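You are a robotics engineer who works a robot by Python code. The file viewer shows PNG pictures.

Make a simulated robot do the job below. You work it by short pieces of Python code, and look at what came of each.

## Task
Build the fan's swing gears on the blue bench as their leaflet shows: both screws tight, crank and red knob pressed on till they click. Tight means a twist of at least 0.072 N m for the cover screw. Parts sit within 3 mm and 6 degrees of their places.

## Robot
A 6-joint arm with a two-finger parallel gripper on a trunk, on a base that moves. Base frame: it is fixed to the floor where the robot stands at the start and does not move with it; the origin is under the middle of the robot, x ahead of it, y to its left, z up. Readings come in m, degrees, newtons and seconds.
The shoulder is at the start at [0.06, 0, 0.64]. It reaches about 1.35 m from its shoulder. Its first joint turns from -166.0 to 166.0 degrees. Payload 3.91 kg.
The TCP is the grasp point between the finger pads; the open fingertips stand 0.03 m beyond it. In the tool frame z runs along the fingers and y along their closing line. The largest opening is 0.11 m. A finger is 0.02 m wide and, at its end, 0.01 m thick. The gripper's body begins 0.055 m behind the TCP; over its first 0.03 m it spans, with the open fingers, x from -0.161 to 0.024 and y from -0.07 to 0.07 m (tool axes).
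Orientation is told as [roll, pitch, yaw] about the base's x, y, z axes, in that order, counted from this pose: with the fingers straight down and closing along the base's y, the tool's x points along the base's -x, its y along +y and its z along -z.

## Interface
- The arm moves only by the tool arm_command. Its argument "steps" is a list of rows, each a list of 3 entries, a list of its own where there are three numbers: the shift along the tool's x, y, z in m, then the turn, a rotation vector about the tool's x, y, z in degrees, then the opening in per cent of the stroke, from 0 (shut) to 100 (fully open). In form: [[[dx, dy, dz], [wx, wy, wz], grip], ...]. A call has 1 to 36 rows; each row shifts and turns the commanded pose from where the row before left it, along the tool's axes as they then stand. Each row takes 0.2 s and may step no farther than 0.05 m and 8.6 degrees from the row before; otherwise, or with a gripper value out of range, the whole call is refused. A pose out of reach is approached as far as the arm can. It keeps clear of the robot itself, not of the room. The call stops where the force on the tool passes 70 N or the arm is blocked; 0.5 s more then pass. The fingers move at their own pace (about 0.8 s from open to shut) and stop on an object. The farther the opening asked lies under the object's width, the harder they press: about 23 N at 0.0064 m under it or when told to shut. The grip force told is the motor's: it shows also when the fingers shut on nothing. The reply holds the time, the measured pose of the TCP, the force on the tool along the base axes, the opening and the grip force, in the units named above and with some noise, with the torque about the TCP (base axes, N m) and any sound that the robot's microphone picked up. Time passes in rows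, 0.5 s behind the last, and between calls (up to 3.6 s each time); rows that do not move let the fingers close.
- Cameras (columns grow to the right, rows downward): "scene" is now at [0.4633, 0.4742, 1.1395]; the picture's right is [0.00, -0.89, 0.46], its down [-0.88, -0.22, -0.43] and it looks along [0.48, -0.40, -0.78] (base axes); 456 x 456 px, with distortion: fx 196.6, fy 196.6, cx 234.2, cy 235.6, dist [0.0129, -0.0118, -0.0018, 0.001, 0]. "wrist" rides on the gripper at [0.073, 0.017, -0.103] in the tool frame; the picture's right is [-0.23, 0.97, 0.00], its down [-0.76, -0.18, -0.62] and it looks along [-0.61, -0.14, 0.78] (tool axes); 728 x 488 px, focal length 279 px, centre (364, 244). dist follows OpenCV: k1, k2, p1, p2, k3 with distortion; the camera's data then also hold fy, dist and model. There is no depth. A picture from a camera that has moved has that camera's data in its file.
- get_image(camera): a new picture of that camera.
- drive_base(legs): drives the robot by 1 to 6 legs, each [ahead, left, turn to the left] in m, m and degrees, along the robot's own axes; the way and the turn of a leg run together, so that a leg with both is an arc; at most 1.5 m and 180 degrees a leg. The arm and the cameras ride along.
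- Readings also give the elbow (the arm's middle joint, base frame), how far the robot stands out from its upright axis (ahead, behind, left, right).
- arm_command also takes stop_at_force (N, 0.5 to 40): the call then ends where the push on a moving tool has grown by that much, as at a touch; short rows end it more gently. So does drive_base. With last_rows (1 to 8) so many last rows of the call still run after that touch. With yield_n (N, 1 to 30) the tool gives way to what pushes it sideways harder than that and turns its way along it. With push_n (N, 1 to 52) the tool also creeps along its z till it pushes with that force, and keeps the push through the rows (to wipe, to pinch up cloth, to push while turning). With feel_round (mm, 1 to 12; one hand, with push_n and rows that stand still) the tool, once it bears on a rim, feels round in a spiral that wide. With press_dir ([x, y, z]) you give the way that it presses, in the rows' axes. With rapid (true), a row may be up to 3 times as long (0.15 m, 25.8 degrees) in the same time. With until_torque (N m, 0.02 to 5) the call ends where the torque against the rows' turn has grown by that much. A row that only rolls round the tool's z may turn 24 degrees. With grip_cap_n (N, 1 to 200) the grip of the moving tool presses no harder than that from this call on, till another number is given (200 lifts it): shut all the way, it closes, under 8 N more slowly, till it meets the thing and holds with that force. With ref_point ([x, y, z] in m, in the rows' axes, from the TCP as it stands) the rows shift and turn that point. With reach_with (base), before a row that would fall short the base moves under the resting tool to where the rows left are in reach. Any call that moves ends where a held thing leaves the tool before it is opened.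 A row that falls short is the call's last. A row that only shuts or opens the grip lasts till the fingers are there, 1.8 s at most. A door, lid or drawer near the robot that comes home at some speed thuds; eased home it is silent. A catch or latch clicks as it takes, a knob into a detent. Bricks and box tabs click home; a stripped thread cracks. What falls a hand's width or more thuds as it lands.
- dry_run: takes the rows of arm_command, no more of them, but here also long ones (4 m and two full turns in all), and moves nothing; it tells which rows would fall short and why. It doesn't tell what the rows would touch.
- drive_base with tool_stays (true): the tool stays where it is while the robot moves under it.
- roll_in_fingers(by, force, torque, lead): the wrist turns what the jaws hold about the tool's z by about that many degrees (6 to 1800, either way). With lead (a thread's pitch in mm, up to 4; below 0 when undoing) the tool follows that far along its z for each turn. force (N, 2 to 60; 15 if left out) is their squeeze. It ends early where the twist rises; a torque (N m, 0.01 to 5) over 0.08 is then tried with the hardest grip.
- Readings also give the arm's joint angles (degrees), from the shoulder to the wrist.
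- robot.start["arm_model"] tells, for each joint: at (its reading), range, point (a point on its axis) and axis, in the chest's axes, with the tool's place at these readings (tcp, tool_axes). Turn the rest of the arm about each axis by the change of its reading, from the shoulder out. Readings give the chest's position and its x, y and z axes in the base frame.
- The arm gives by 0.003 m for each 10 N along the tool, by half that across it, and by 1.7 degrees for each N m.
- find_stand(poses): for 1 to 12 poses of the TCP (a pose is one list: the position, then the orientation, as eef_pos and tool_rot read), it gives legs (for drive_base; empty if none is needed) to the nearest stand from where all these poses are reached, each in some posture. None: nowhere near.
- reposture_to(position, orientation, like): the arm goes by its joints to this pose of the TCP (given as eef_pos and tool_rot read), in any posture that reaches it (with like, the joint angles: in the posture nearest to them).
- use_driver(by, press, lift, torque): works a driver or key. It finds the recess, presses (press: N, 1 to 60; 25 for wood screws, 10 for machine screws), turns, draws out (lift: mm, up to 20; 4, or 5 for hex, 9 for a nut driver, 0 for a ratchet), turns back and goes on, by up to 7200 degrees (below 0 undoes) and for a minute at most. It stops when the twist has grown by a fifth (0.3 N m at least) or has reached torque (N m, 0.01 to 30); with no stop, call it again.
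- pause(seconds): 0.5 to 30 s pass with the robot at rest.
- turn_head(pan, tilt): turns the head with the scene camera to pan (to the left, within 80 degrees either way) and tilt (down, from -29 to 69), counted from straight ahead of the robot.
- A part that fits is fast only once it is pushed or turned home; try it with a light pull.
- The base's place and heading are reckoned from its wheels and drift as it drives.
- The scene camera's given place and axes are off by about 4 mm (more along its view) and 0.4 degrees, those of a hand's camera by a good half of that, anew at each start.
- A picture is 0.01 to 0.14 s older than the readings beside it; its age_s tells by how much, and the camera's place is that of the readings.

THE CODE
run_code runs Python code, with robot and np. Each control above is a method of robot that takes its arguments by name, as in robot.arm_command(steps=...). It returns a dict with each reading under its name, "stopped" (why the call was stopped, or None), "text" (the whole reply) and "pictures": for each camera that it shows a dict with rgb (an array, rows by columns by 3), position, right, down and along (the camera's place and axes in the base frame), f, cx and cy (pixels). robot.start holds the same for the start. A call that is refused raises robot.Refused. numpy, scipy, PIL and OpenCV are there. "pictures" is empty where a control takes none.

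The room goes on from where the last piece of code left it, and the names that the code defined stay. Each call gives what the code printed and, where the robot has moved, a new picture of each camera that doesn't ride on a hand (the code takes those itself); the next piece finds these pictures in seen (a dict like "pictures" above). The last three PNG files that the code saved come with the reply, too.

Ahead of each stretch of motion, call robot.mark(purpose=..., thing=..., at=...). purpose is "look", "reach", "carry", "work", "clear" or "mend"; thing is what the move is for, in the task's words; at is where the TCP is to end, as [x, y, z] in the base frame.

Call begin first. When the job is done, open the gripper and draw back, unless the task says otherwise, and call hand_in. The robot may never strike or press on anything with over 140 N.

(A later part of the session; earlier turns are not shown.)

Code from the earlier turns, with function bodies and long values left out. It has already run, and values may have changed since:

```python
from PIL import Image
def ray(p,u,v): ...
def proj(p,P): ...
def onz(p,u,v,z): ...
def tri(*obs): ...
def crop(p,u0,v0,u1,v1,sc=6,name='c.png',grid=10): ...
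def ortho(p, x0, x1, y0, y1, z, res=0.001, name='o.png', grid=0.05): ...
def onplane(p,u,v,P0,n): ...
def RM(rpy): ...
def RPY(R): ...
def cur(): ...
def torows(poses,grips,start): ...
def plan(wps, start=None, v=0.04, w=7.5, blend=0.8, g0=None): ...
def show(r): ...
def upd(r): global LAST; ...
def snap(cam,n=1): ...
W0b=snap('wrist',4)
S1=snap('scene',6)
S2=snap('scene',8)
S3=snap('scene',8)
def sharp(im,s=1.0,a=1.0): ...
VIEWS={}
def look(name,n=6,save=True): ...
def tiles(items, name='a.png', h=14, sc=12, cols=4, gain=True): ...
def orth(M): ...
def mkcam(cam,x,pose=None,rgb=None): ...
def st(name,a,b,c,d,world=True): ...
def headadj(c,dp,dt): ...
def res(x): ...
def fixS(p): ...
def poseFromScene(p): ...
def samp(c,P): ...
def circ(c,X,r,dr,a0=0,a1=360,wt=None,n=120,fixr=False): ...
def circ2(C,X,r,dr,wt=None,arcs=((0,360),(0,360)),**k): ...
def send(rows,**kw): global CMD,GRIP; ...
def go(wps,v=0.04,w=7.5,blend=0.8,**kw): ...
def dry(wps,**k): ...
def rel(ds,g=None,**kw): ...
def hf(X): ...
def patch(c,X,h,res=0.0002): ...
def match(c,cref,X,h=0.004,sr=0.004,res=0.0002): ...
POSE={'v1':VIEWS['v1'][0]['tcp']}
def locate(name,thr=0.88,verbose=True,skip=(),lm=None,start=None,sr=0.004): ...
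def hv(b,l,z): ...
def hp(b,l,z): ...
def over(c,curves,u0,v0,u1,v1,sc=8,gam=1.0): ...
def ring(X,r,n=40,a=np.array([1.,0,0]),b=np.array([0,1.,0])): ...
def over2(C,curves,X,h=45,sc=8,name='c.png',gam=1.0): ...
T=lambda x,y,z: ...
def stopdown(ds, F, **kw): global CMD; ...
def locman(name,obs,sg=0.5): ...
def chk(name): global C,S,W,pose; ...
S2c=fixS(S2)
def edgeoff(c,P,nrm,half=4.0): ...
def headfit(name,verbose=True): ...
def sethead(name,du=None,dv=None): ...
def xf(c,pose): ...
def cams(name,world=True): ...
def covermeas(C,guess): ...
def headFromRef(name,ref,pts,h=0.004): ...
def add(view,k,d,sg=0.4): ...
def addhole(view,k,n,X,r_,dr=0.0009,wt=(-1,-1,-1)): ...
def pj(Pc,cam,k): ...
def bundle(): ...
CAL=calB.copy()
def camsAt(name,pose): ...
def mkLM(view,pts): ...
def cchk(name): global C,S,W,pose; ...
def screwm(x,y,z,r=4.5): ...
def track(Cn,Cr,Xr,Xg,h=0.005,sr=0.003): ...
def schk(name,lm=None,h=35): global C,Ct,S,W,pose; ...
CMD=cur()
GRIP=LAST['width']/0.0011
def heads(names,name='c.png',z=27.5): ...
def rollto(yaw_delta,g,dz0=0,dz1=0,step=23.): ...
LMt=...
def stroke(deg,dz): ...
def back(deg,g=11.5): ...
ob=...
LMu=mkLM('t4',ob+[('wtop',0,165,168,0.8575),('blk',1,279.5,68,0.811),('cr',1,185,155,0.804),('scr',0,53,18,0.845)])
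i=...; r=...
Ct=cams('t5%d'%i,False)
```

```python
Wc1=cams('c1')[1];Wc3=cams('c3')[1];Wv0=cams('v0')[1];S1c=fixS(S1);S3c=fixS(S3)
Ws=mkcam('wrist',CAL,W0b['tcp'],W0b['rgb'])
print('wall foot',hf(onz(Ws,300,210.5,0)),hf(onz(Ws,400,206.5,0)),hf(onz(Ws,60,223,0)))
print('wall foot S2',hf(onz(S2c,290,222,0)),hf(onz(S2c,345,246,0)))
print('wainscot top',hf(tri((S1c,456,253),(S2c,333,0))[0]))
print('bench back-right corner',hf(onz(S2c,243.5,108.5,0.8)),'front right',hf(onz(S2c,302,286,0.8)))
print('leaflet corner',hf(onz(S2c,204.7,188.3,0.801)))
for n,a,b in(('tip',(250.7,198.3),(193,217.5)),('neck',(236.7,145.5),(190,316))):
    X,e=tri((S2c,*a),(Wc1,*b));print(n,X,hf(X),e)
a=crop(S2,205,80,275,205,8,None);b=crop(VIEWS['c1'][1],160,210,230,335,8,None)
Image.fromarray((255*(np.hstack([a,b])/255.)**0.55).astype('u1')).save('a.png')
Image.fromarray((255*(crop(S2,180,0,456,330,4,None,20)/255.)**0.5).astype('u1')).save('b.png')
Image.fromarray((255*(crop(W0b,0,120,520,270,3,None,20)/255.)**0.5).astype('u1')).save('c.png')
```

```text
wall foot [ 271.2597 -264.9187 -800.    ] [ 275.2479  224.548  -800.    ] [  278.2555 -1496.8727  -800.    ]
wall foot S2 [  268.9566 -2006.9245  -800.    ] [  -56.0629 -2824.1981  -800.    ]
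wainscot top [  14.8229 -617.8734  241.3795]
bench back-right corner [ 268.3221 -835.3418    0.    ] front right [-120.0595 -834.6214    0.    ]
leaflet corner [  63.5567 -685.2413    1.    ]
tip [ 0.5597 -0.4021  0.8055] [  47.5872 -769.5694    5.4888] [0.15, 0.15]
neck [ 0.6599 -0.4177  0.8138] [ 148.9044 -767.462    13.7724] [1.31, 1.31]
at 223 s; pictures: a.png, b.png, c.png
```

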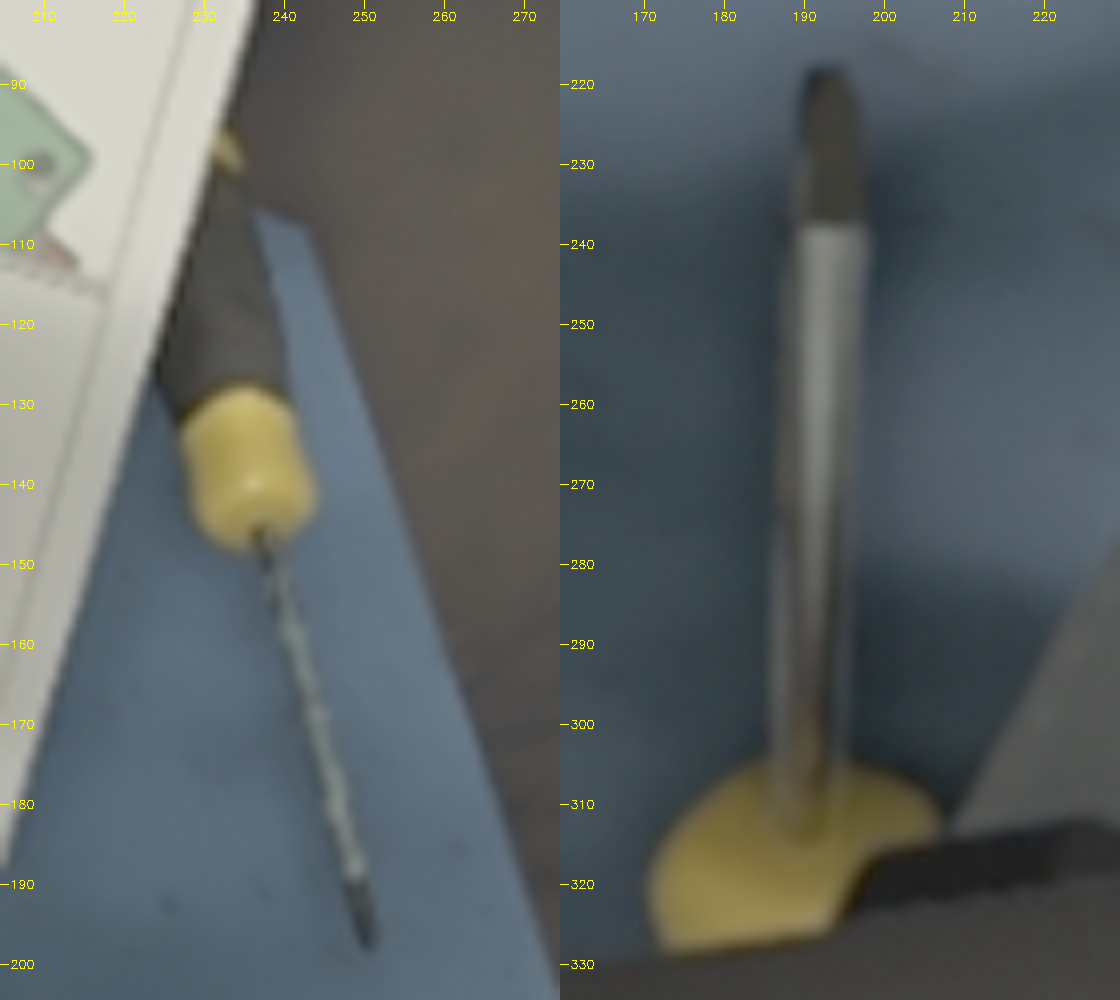

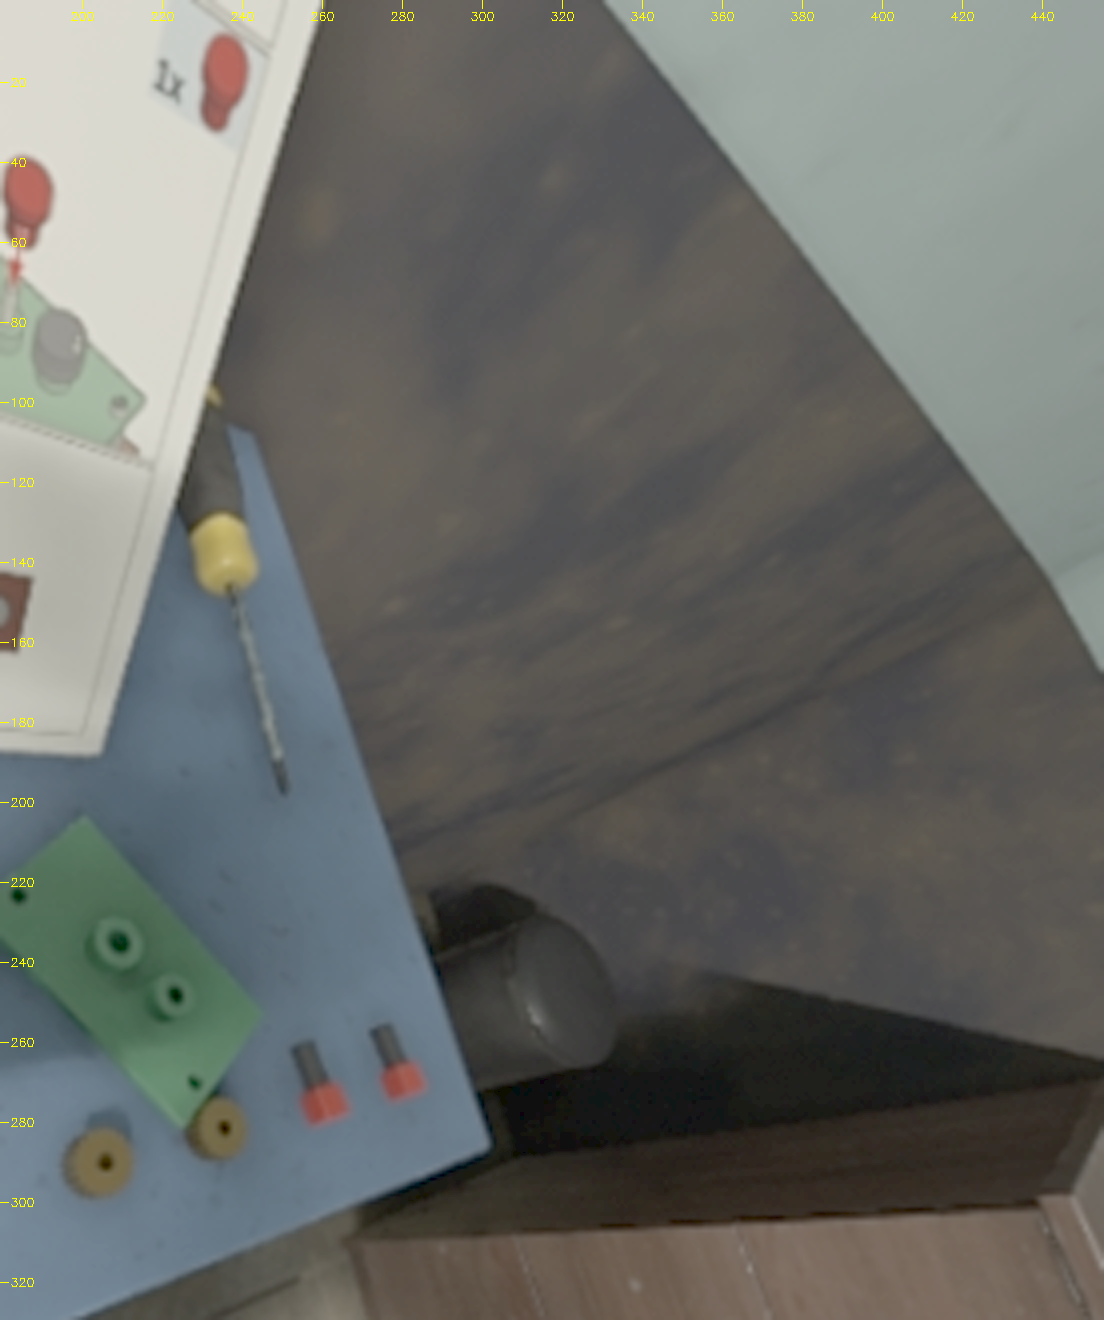

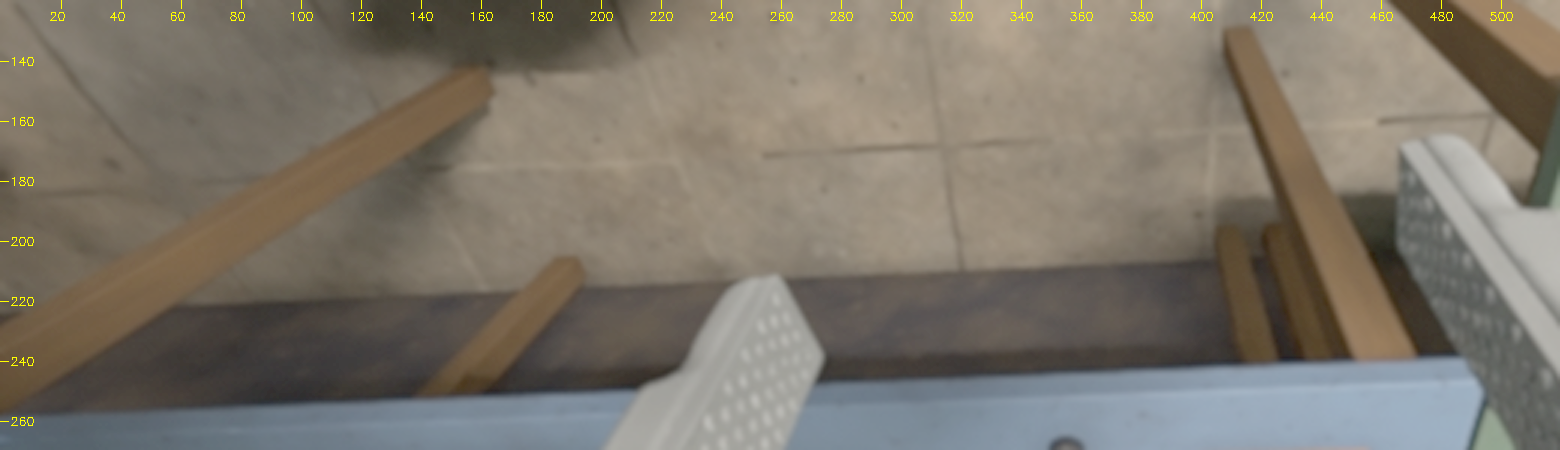

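```python
print(CMD, GRIP)
S,W=look('r0')
```

```text
(array([0.6652, 0.4142, 0.8708]), array([[ 0.5736,  0.8192, -0.    ],
       [ 0.8192, -0.5736, -0.    ],
       [ 0.    , -0.    , -1.    ]])) 0
at 223 s; pictures: a.png, b.png
```

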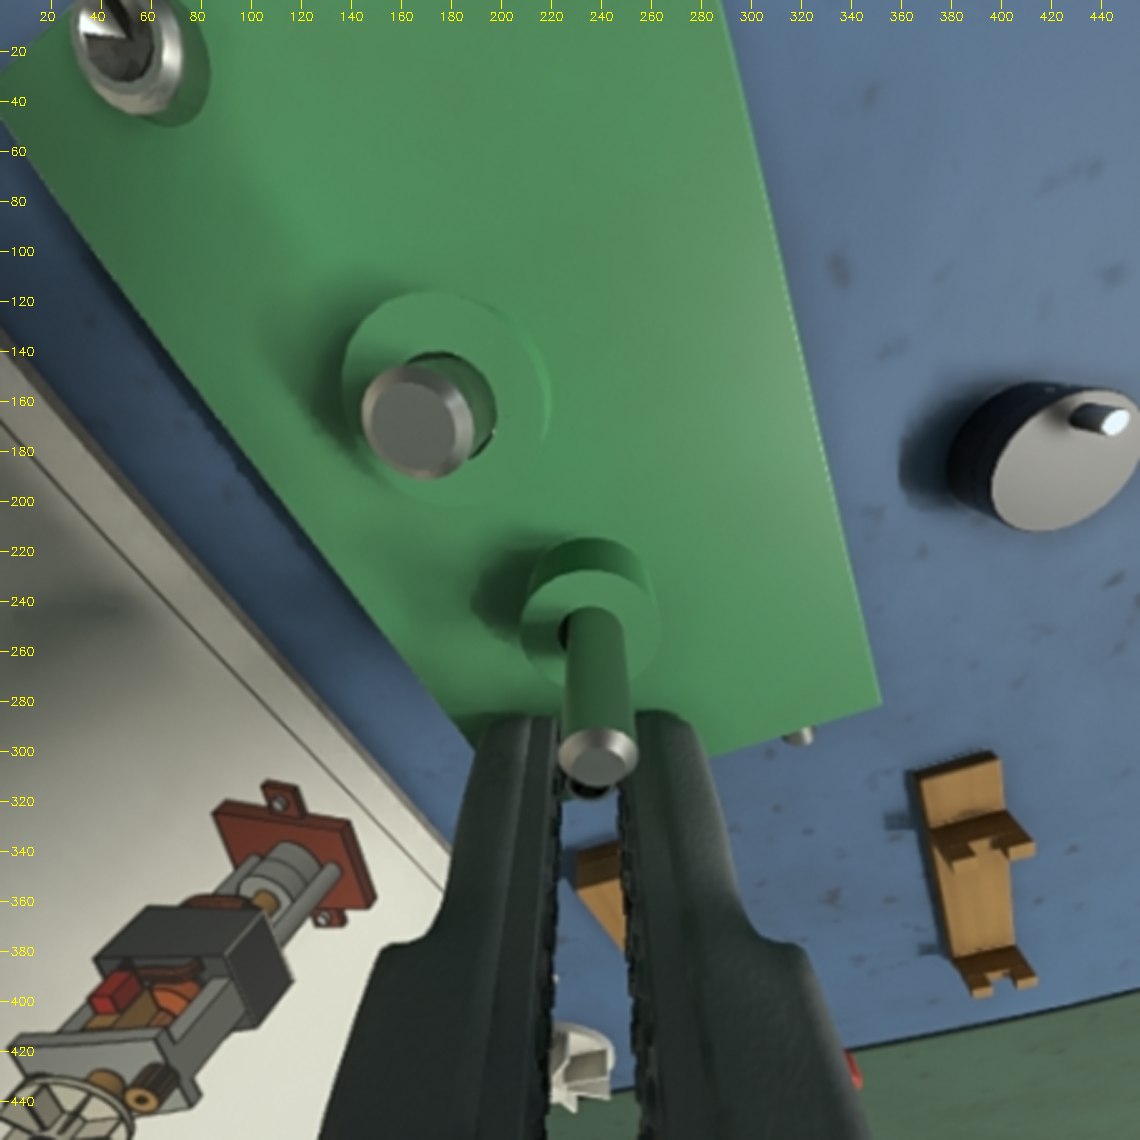

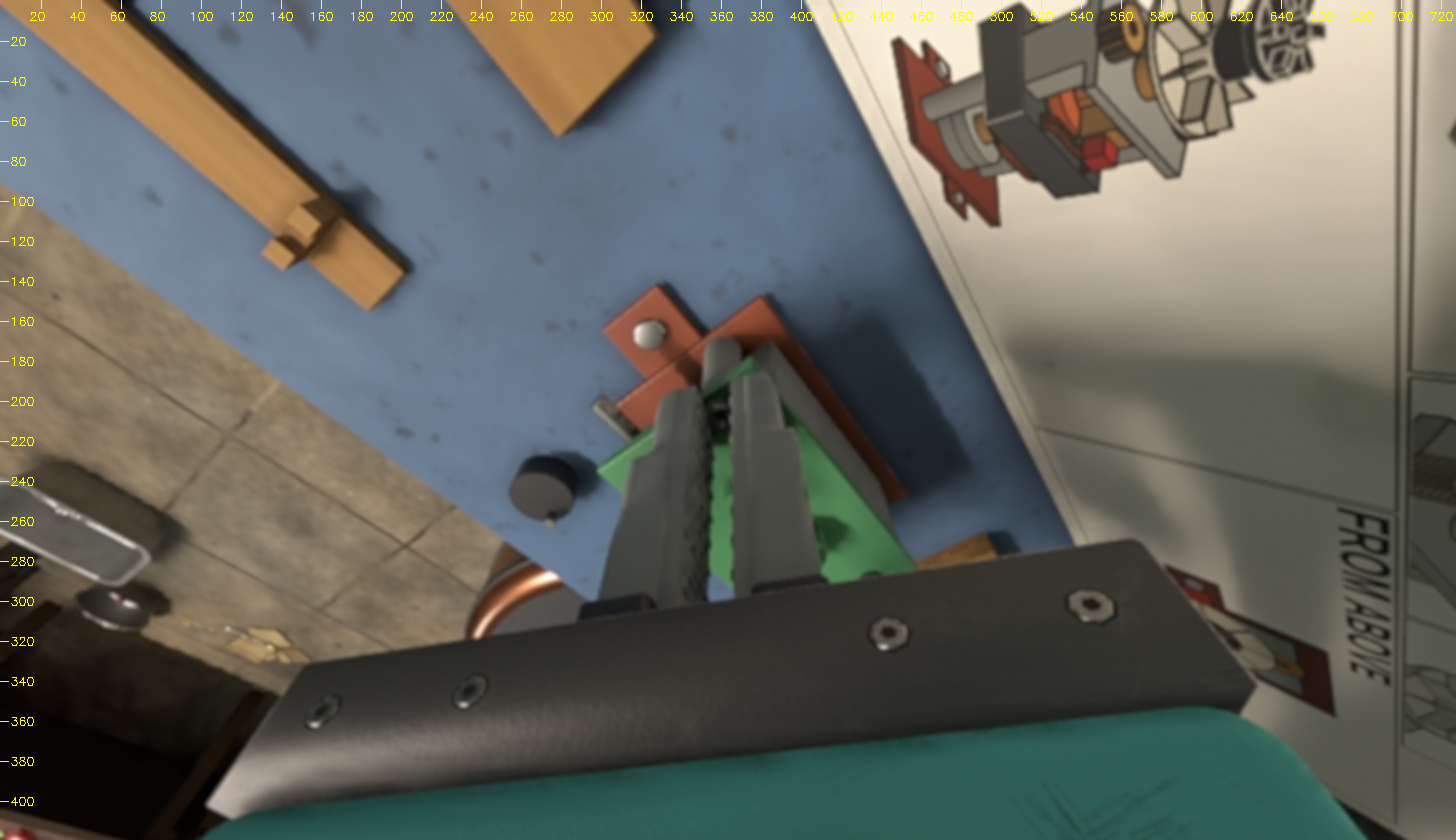

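```python
robot.mark(purpose="work",thing="left cover screw",at=[float(x) for x in CMD[0]])
r=send(back(322),grip_cap_n=200)
C0=(CMD[0].copy(),CMD[1].copy());off0=cur()[0]-CMD[0]
S,W=look('t53',save=False)
rows=[[[0,0,0],[0,0,d],0] for d in [12]+[22]*8+[16,14]+[10]*10]
print(sum(r_[1][2] for r_ in rows))
r=send(rows,until_torque=0.085)
print(r['text'][-300:])
S,W=look('t54')
heads(['t52','t53','t54'])
```

```text
t 226.8 pos [0.6649, 0.4148, 0.8712] rot [0.0, 0.0, -162.3] F [-2.3, -3.0, -0.9] M [-0.1, 0.11, 0.0] w 0.0081 ff 23.0 J [-34.4, 14.5, 0.0, 93.2, 0.0, 72.0, -163.3] STOP None
   > mean force: [-1.82, -2.03, 1.54]
   > joints allow a turn about the tool's z of: [330.0, -10.0]
   cmd [0.6652 0.4142 0.8708] [   0.    0. -163.] meas-cmd mm [-0.3  0.6  0.4]
318
t 234.8 pos [0.6666, 0.4133, 0.8723] rot [0.0, 0.0, -120.4] F [-1.4, 0.3, 1.7] M [0.02, 0.03, 0.05] w 0.0074 ff 22.9 J [-34.4, 14.5, 0.0, 93.1, 0.0, 72.1, 154.7] STOP None
   > joints allow a turn about the tool's z of: [10.0, -320.0]
   cmd [0.6652 0.4142 0.8708] [   0.    0. -121.] meas-cmd mm [ 1.4 -0.9  1.5]
202]
joints allow a turn about the tool's z of: [10.0, -320.0]
robot x, y, heading: [-0.0004, 0.0016, -0.1]
stands out: [0.743, 0.305, 0.493, 0.305]
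chest position: [0.0631, 0.0009, 0.64]
chest axes: [[1.0, 0.0001, -0.0034], [-0.0001, 1.0, -0.0018], [0.0034, 0.0018, 1.0]]
head pan, tilt: [0.0, 28.0]
at 235 s; pictures: scene, a.png, b.png, c.png
```

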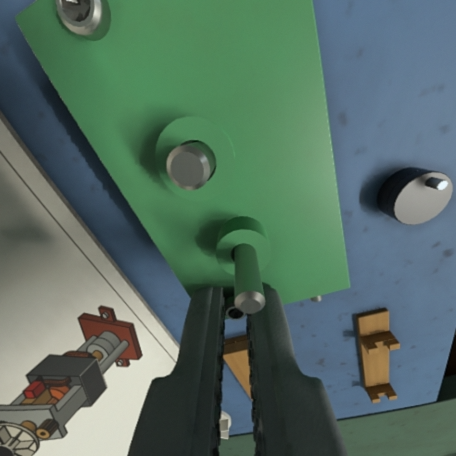

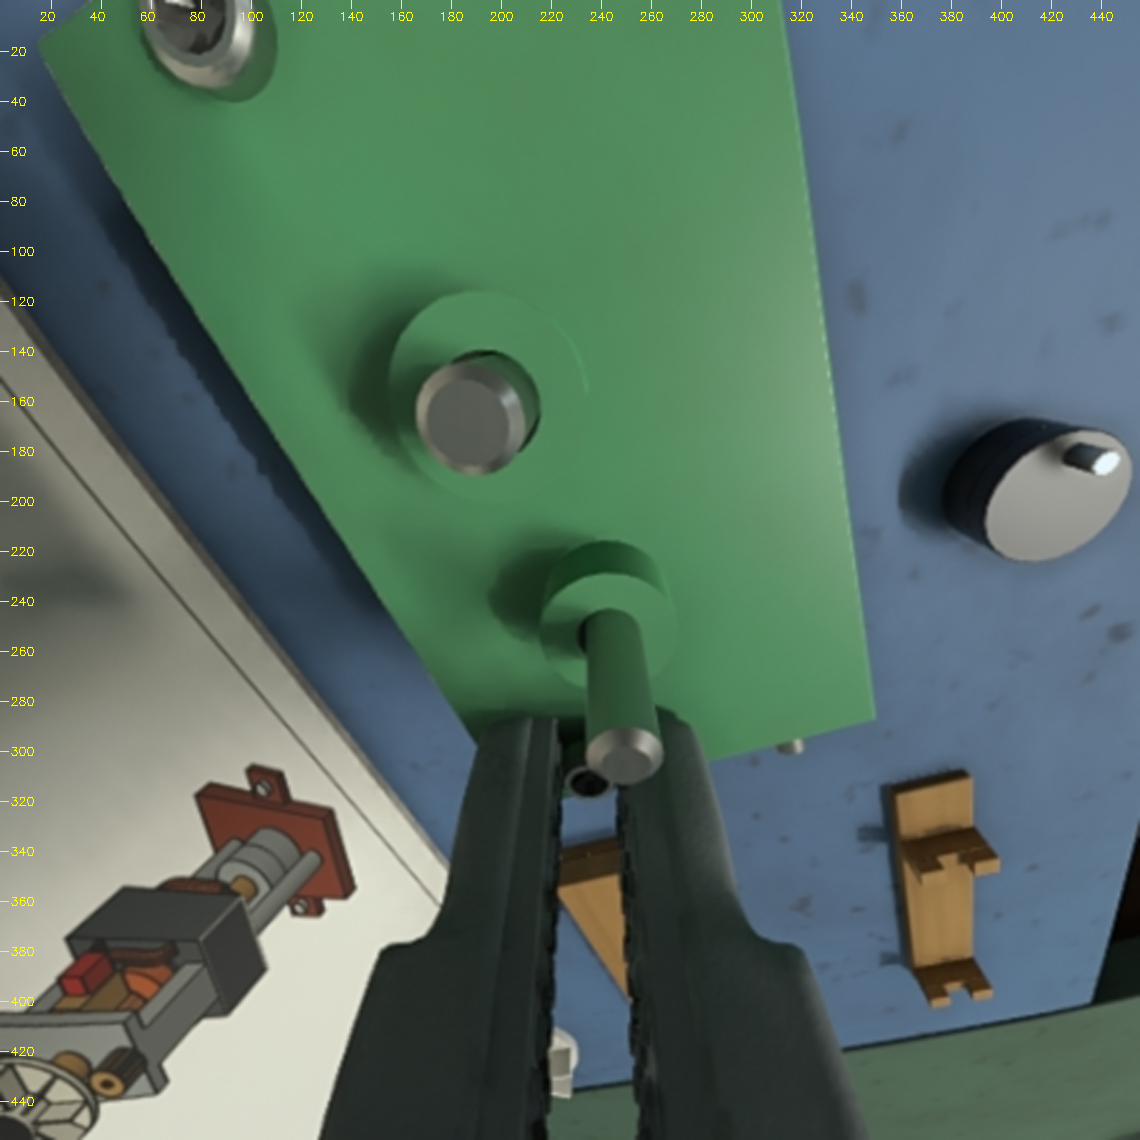

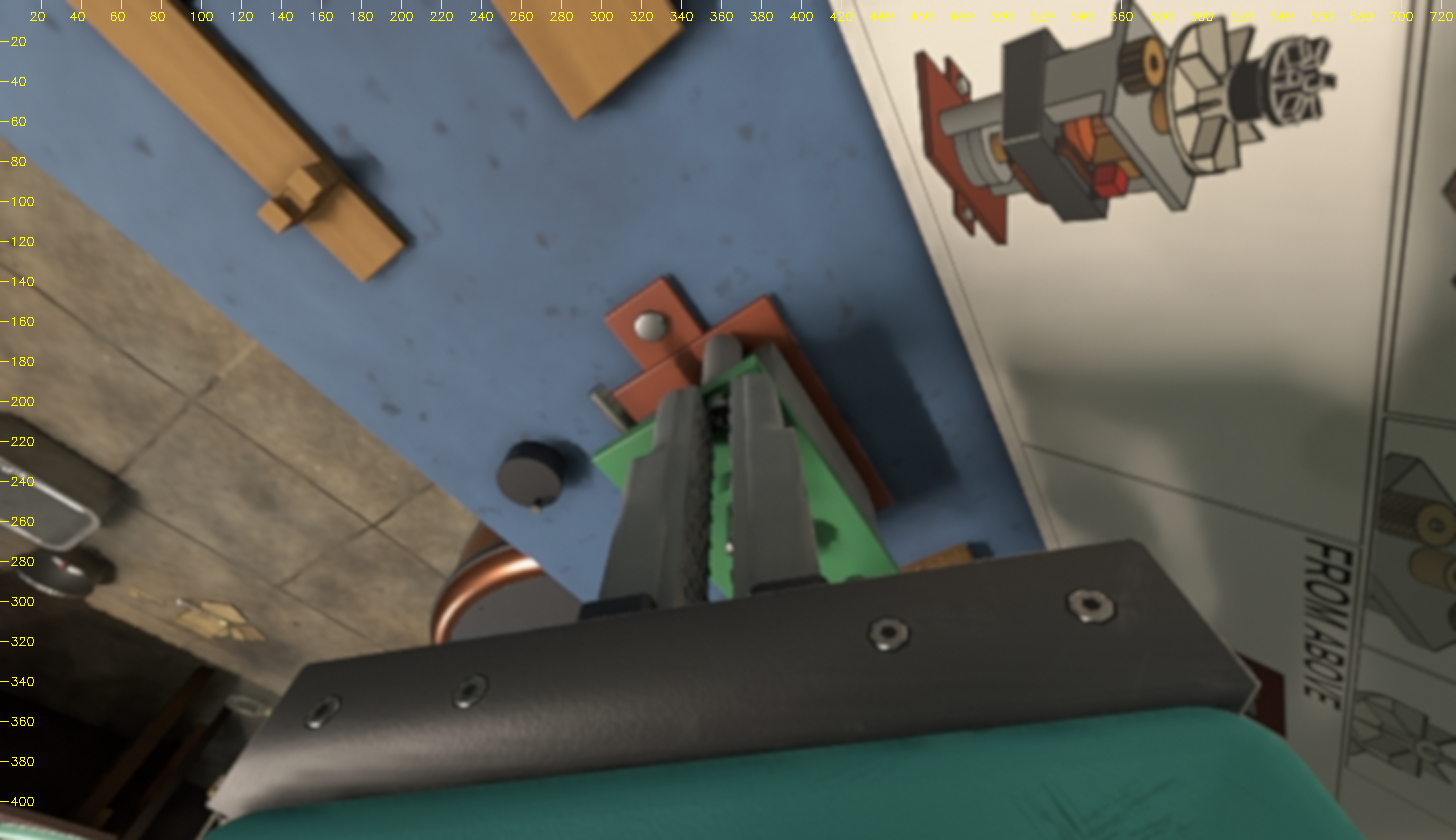

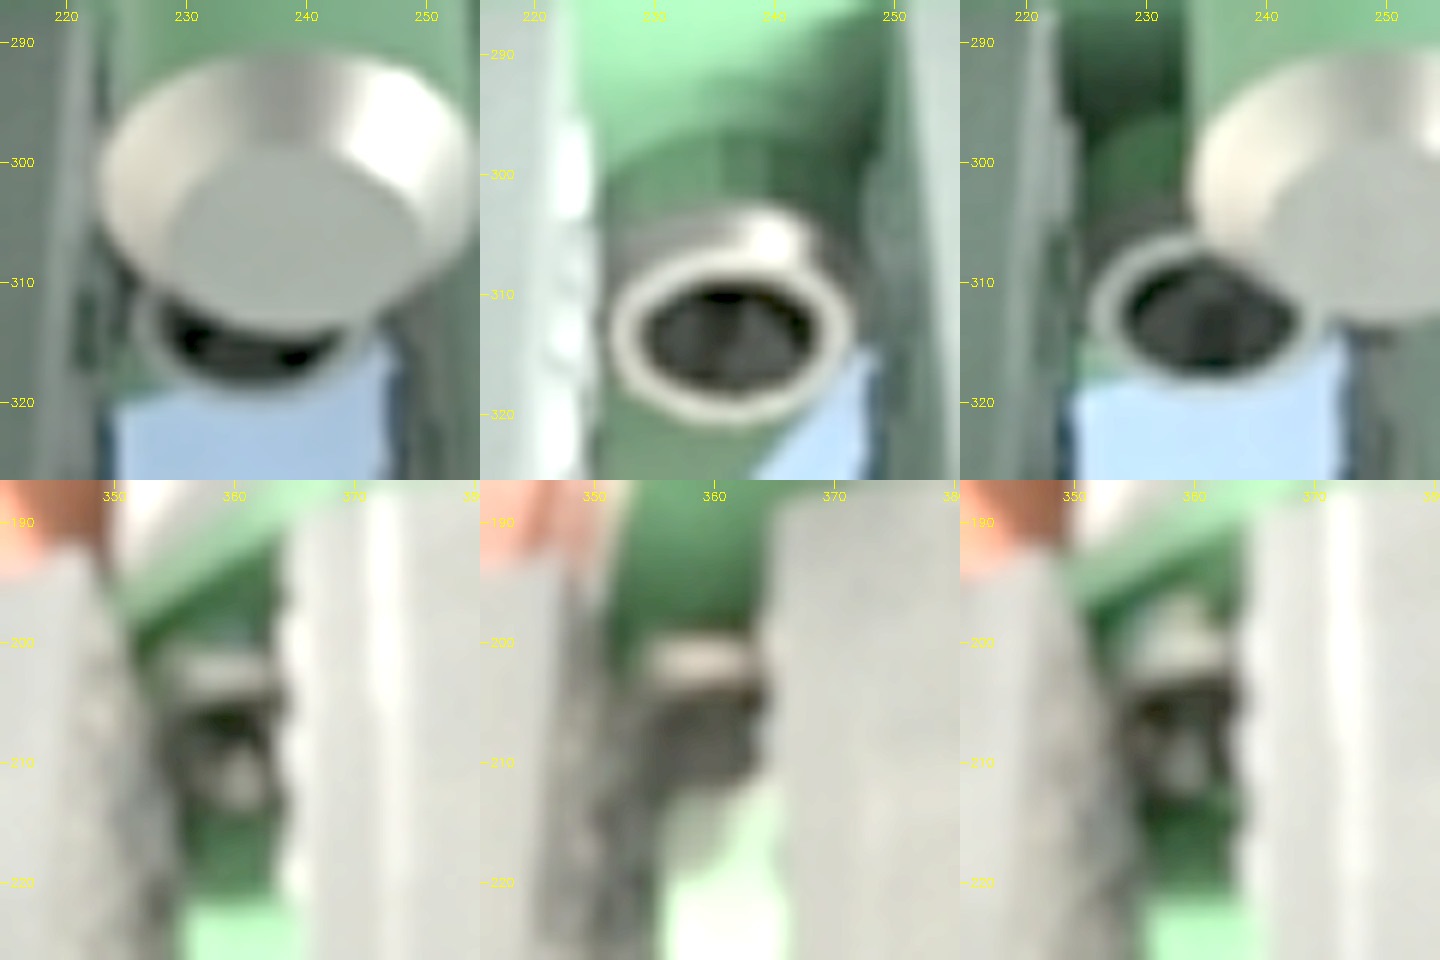

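```python
pose=locate('t54',lm=LMu)
pose52=locate('t52',lm=LMu)
```

```text
t54 n [4, 8] med px 0.19 bad [('cLF', 1, 1.3)] corr [-1.05  0.39  0.14 -0.43  0.02  0.24]
  tcp in housing frame [10.14 52.24 72.44] rpy [   0.2    -0.38 -120.16]
t52 n [3, 8] med px 0.11 bad [] corr [-0.4  -0.31  0.39 -0.3  -0.42  0.57]
  tcp in housing frame [10.2  52.75 71.69] rpy [   0.52   -0.22 -124.24]
at 235 s; pictures: none, as the robot has not moved
```

```python
for n,px in [('t53',(236.4,313.6,359.6,207.6)),('t54',(235.2,312.3,359.4,207.8)),('t52',(235.3,313,359.6,208.9))]:
    X,e=st(n,*px,world=False);print(n,(X*1e3).round(2),e)
    if n in POSE: print('   hf',hf(POSE[n][0]+POSE[n][1]@X).round(2))
# look at finger pads in an open-hand view
for n in ['s16','t1','s1','v1']:
    print(n,VIEWS[n][0]['last']['width'])
a=crop(VIEWS['t1'][0],160,270,310,400,8,None).astype('f4');a=(np.clip(a/160,0,1)**0.6*255).astype('u1');Image.fromarray(a).save('a.png')
b=crop(VIEWS['t1'][1],290,160,430,310,8,None).astype('f4');b=(np.clip(b/200,0,1)**0.7*255).astype('u1');Image.fromarray(b).save('b.png')
```

```text
t53 [ 1.08 -0.25 26.47] [0.15, 0.15]
t54 [ 0.55 -0.34 27.22] [0.31, 0.31]
   hf [10.03 52.66 45.22]
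t52 [ 0.23 -0.31 26.58] [0.31, 0.31]
   hf [10.19 52.9  45.11]
s16 0.0073
t1 0.0226
s1 0.0224
v1 0.0437
at 235 s; pictures: a.png, b.png
```

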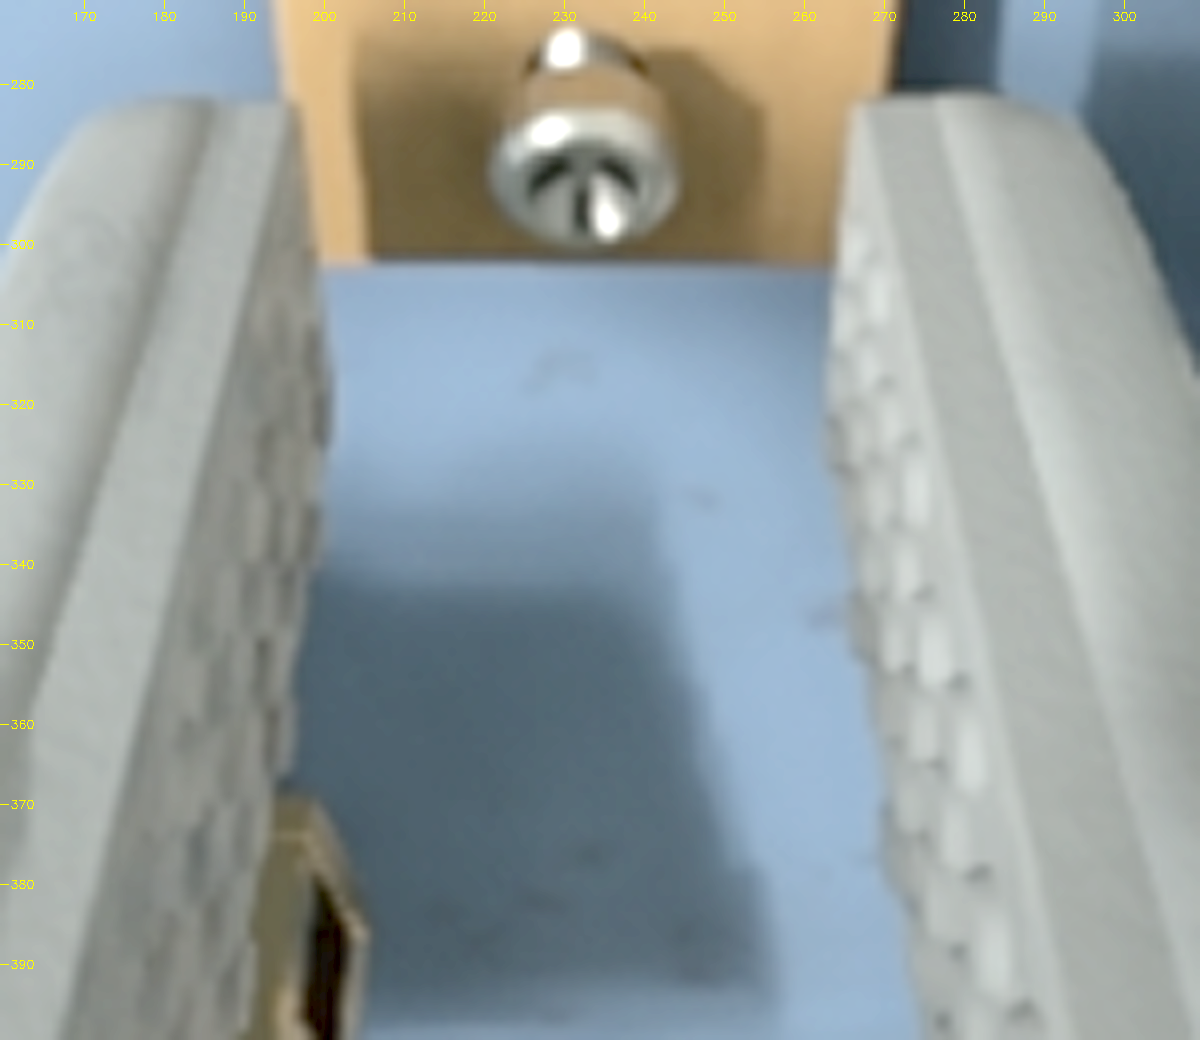

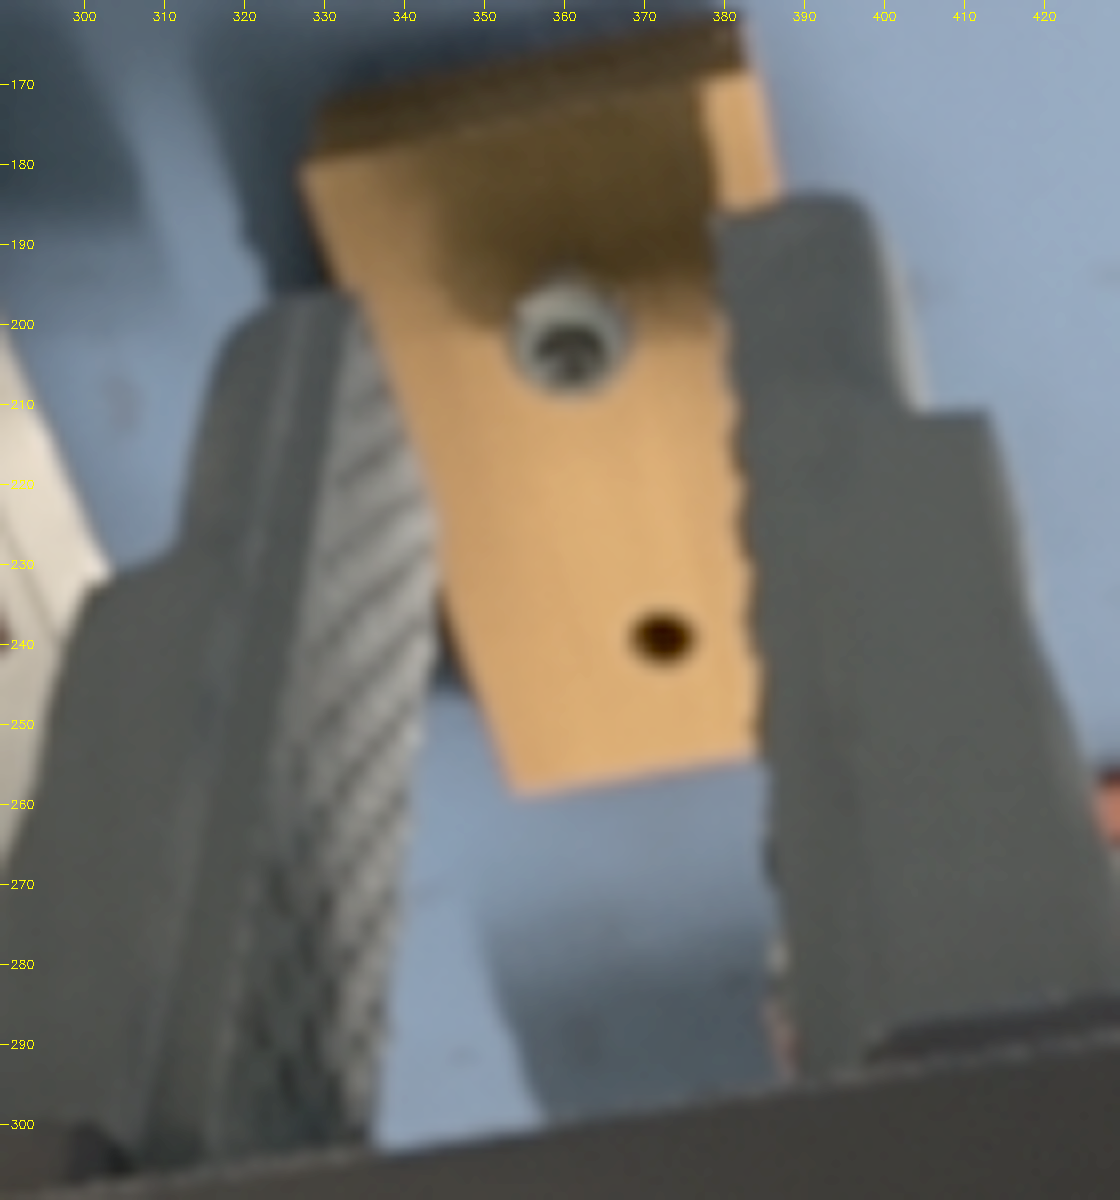

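```python
r=robot.get_image(camera='scene');print({k:v for k,v in r.items() if k!='pictures'})
S,W=VIEWS['v0'];crop(S,0,0,456,456,2.5,'a.png',20);crop(W,0,0,728,488,2,'b.png',20)
S,W=VIEWS['v1'];crop(S,0,0,456,456,2.5,'c.png',20)
```

```text
{'stopped': None, 'text': 'taken', 'taken': ''}
at 235 s; pictures: a.png, b.png, c.png
```

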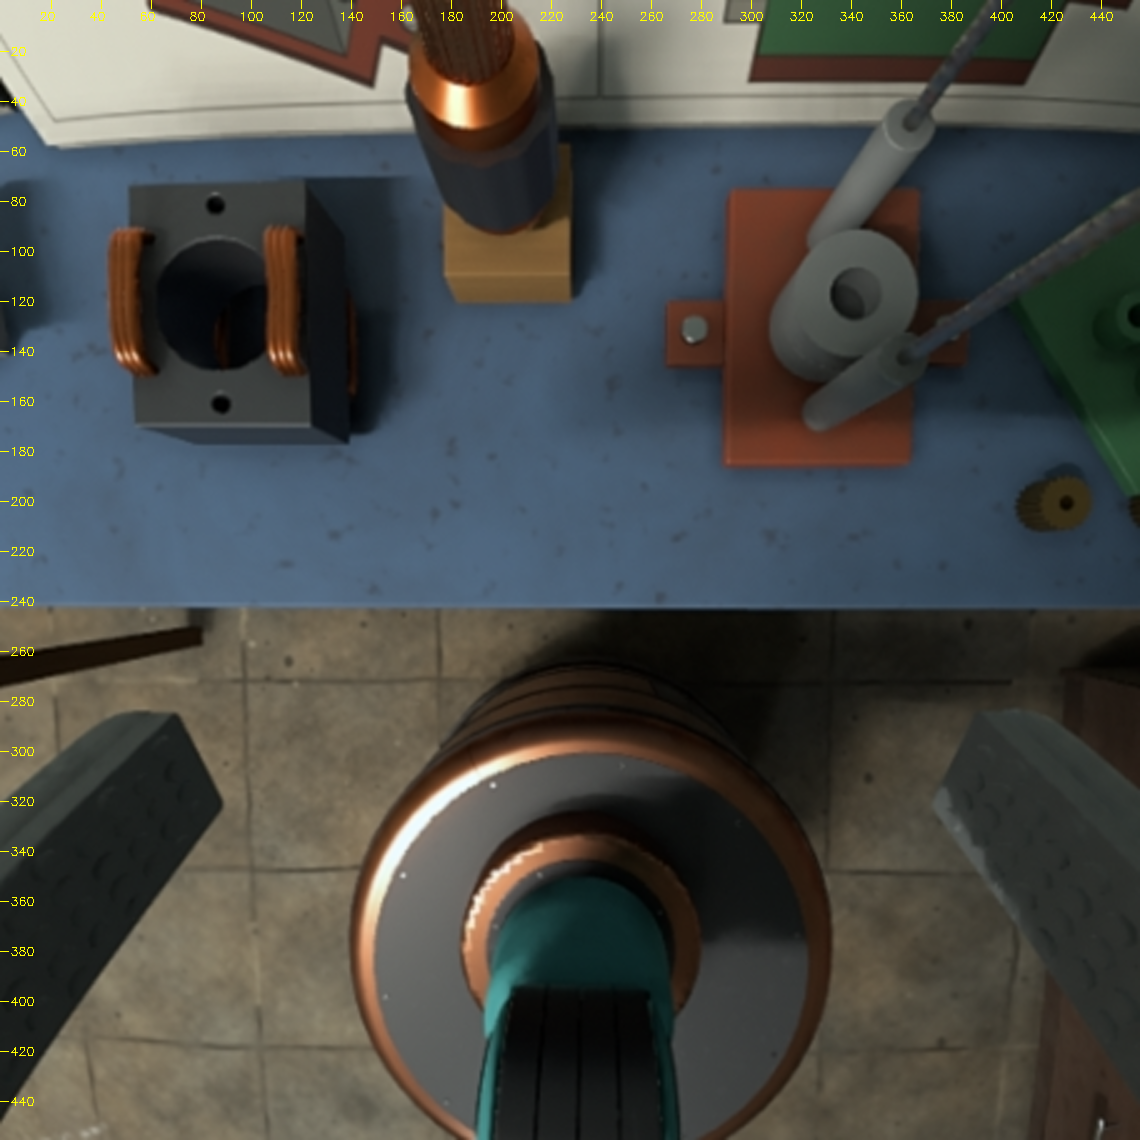

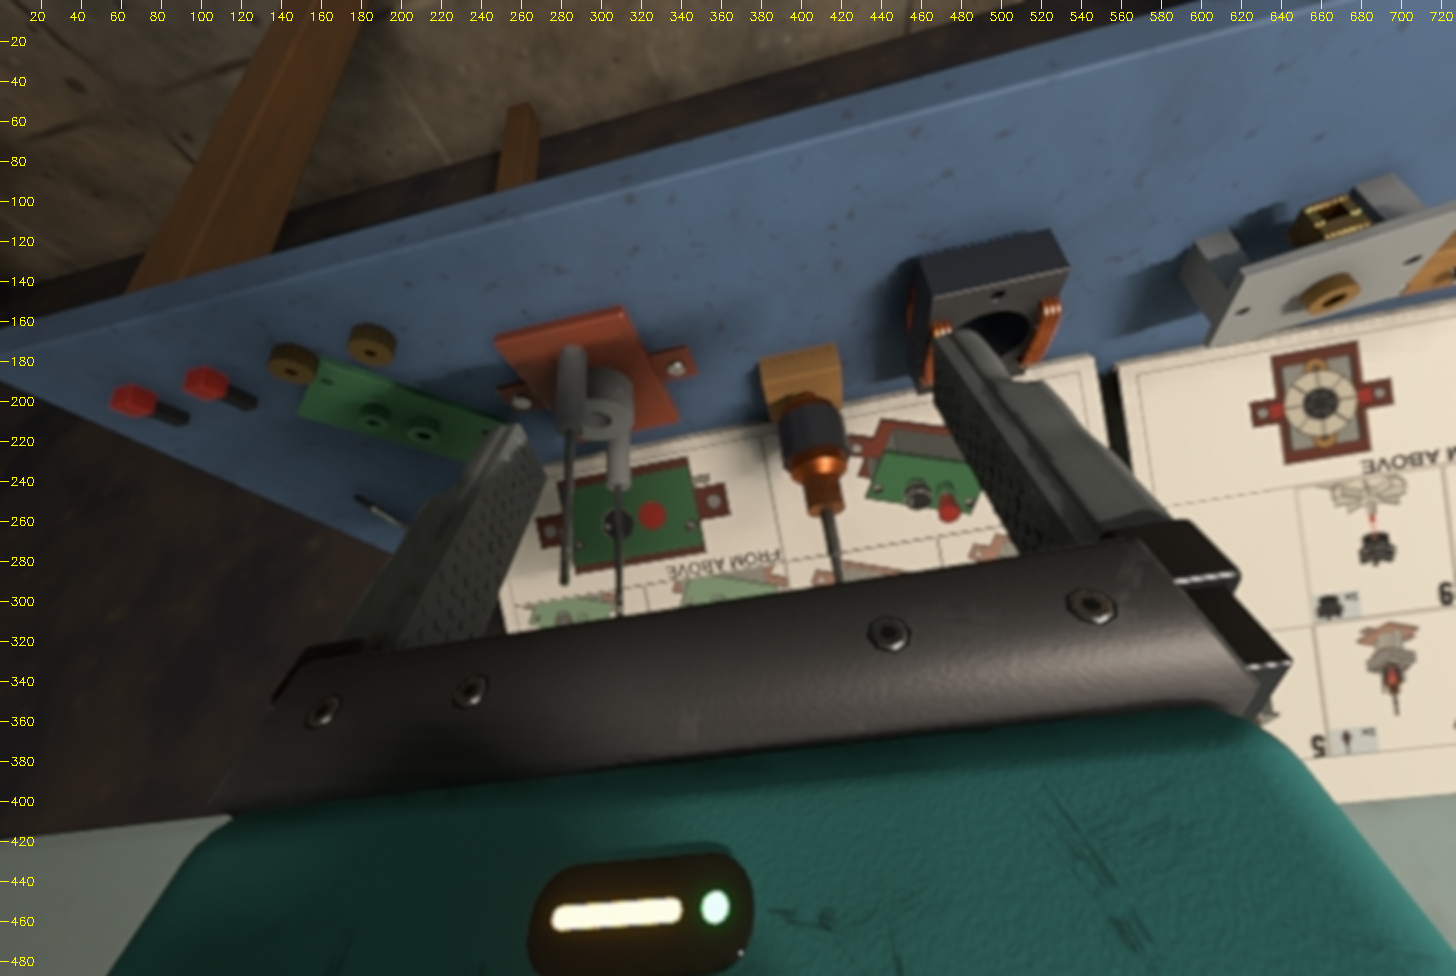

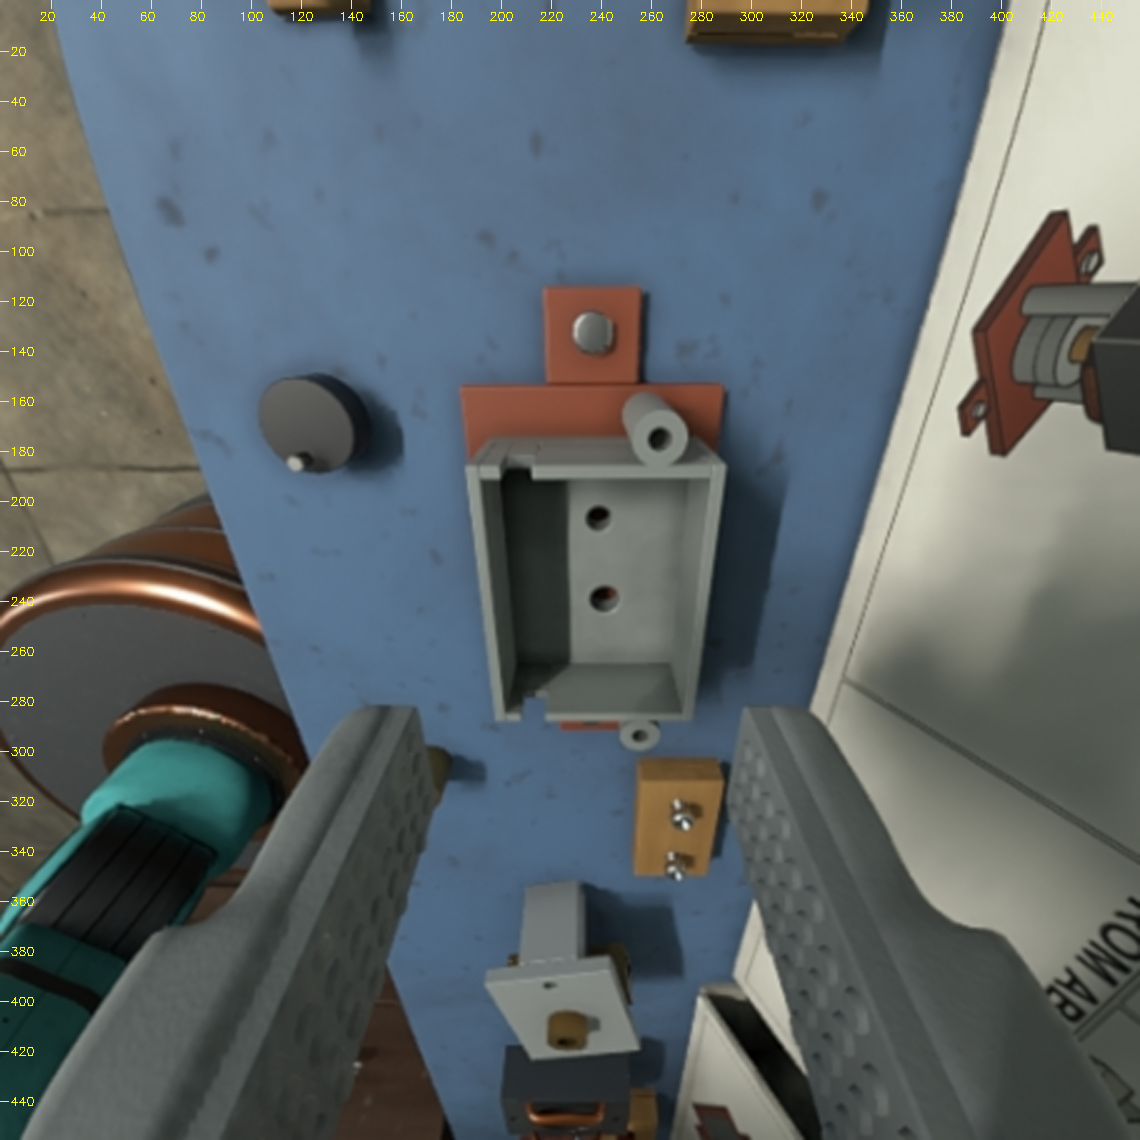

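```python
Xd=hp(150,-768,14)
for n,(S_,W_) in VIEWS.items():
    try: Cc=cams(n)
    except Exception as e: continue
    for k,c in enumerate(Cc):
        d=(Xd-c['position'])
        if d@c['along']>0.05:
            uv=proj(c,Xd);h,w=c['rgb'].shape[:2]
            if 0<uv[0]<w and 0<uv[1]<h and np.linalg.norm(d)<0.6: print(n,k,uv.round(0),np.linalg.norm(d).round(3))
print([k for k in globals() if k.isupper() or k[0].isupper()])
P=robot.start['pictures'];crop(P['scene'],0,0,456,456,2.5,'a.png',20)
crop(VIEWS['c1'][0],0,0,456,456,2.5,'b.png',20);crop(VIEWS['c1'][1],0,0,728,488,2,'c.png',20)
```

```text
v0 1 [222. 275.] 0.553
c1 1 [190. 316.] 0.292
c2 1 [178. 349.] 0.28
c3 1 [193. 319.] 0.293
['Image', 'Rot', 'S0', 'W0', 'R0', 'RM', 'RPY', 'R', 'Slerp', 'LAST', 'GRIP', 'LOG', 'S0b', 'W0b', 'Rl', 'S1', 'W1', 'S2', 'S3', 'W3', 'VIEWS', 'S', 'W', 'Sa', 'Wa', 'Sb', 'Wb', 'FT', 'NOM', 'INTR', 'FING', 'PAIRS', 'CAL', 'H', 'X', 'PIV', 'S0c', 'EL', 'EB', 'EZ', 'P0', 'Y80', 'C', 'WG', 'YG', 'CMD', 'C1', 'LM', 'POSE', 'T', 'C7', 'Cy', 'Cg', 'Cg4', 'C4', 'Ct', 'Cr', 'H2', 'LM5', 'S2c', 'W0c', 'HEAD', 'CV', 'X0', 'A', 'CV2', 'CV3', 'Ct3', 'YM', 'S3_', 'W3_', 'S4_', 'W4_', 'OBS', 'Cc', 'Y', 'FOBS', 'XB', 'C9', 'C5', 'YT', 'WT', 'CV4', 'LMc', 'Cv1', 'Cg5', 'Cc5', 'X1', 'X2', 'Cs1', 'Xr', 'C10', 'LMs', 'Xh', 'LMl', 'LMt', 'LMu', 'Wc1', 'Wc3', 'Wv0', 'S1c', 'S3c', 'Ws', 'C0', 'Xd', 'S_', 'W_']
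at 235 s; pictures: a.png, b.png, c.png
```

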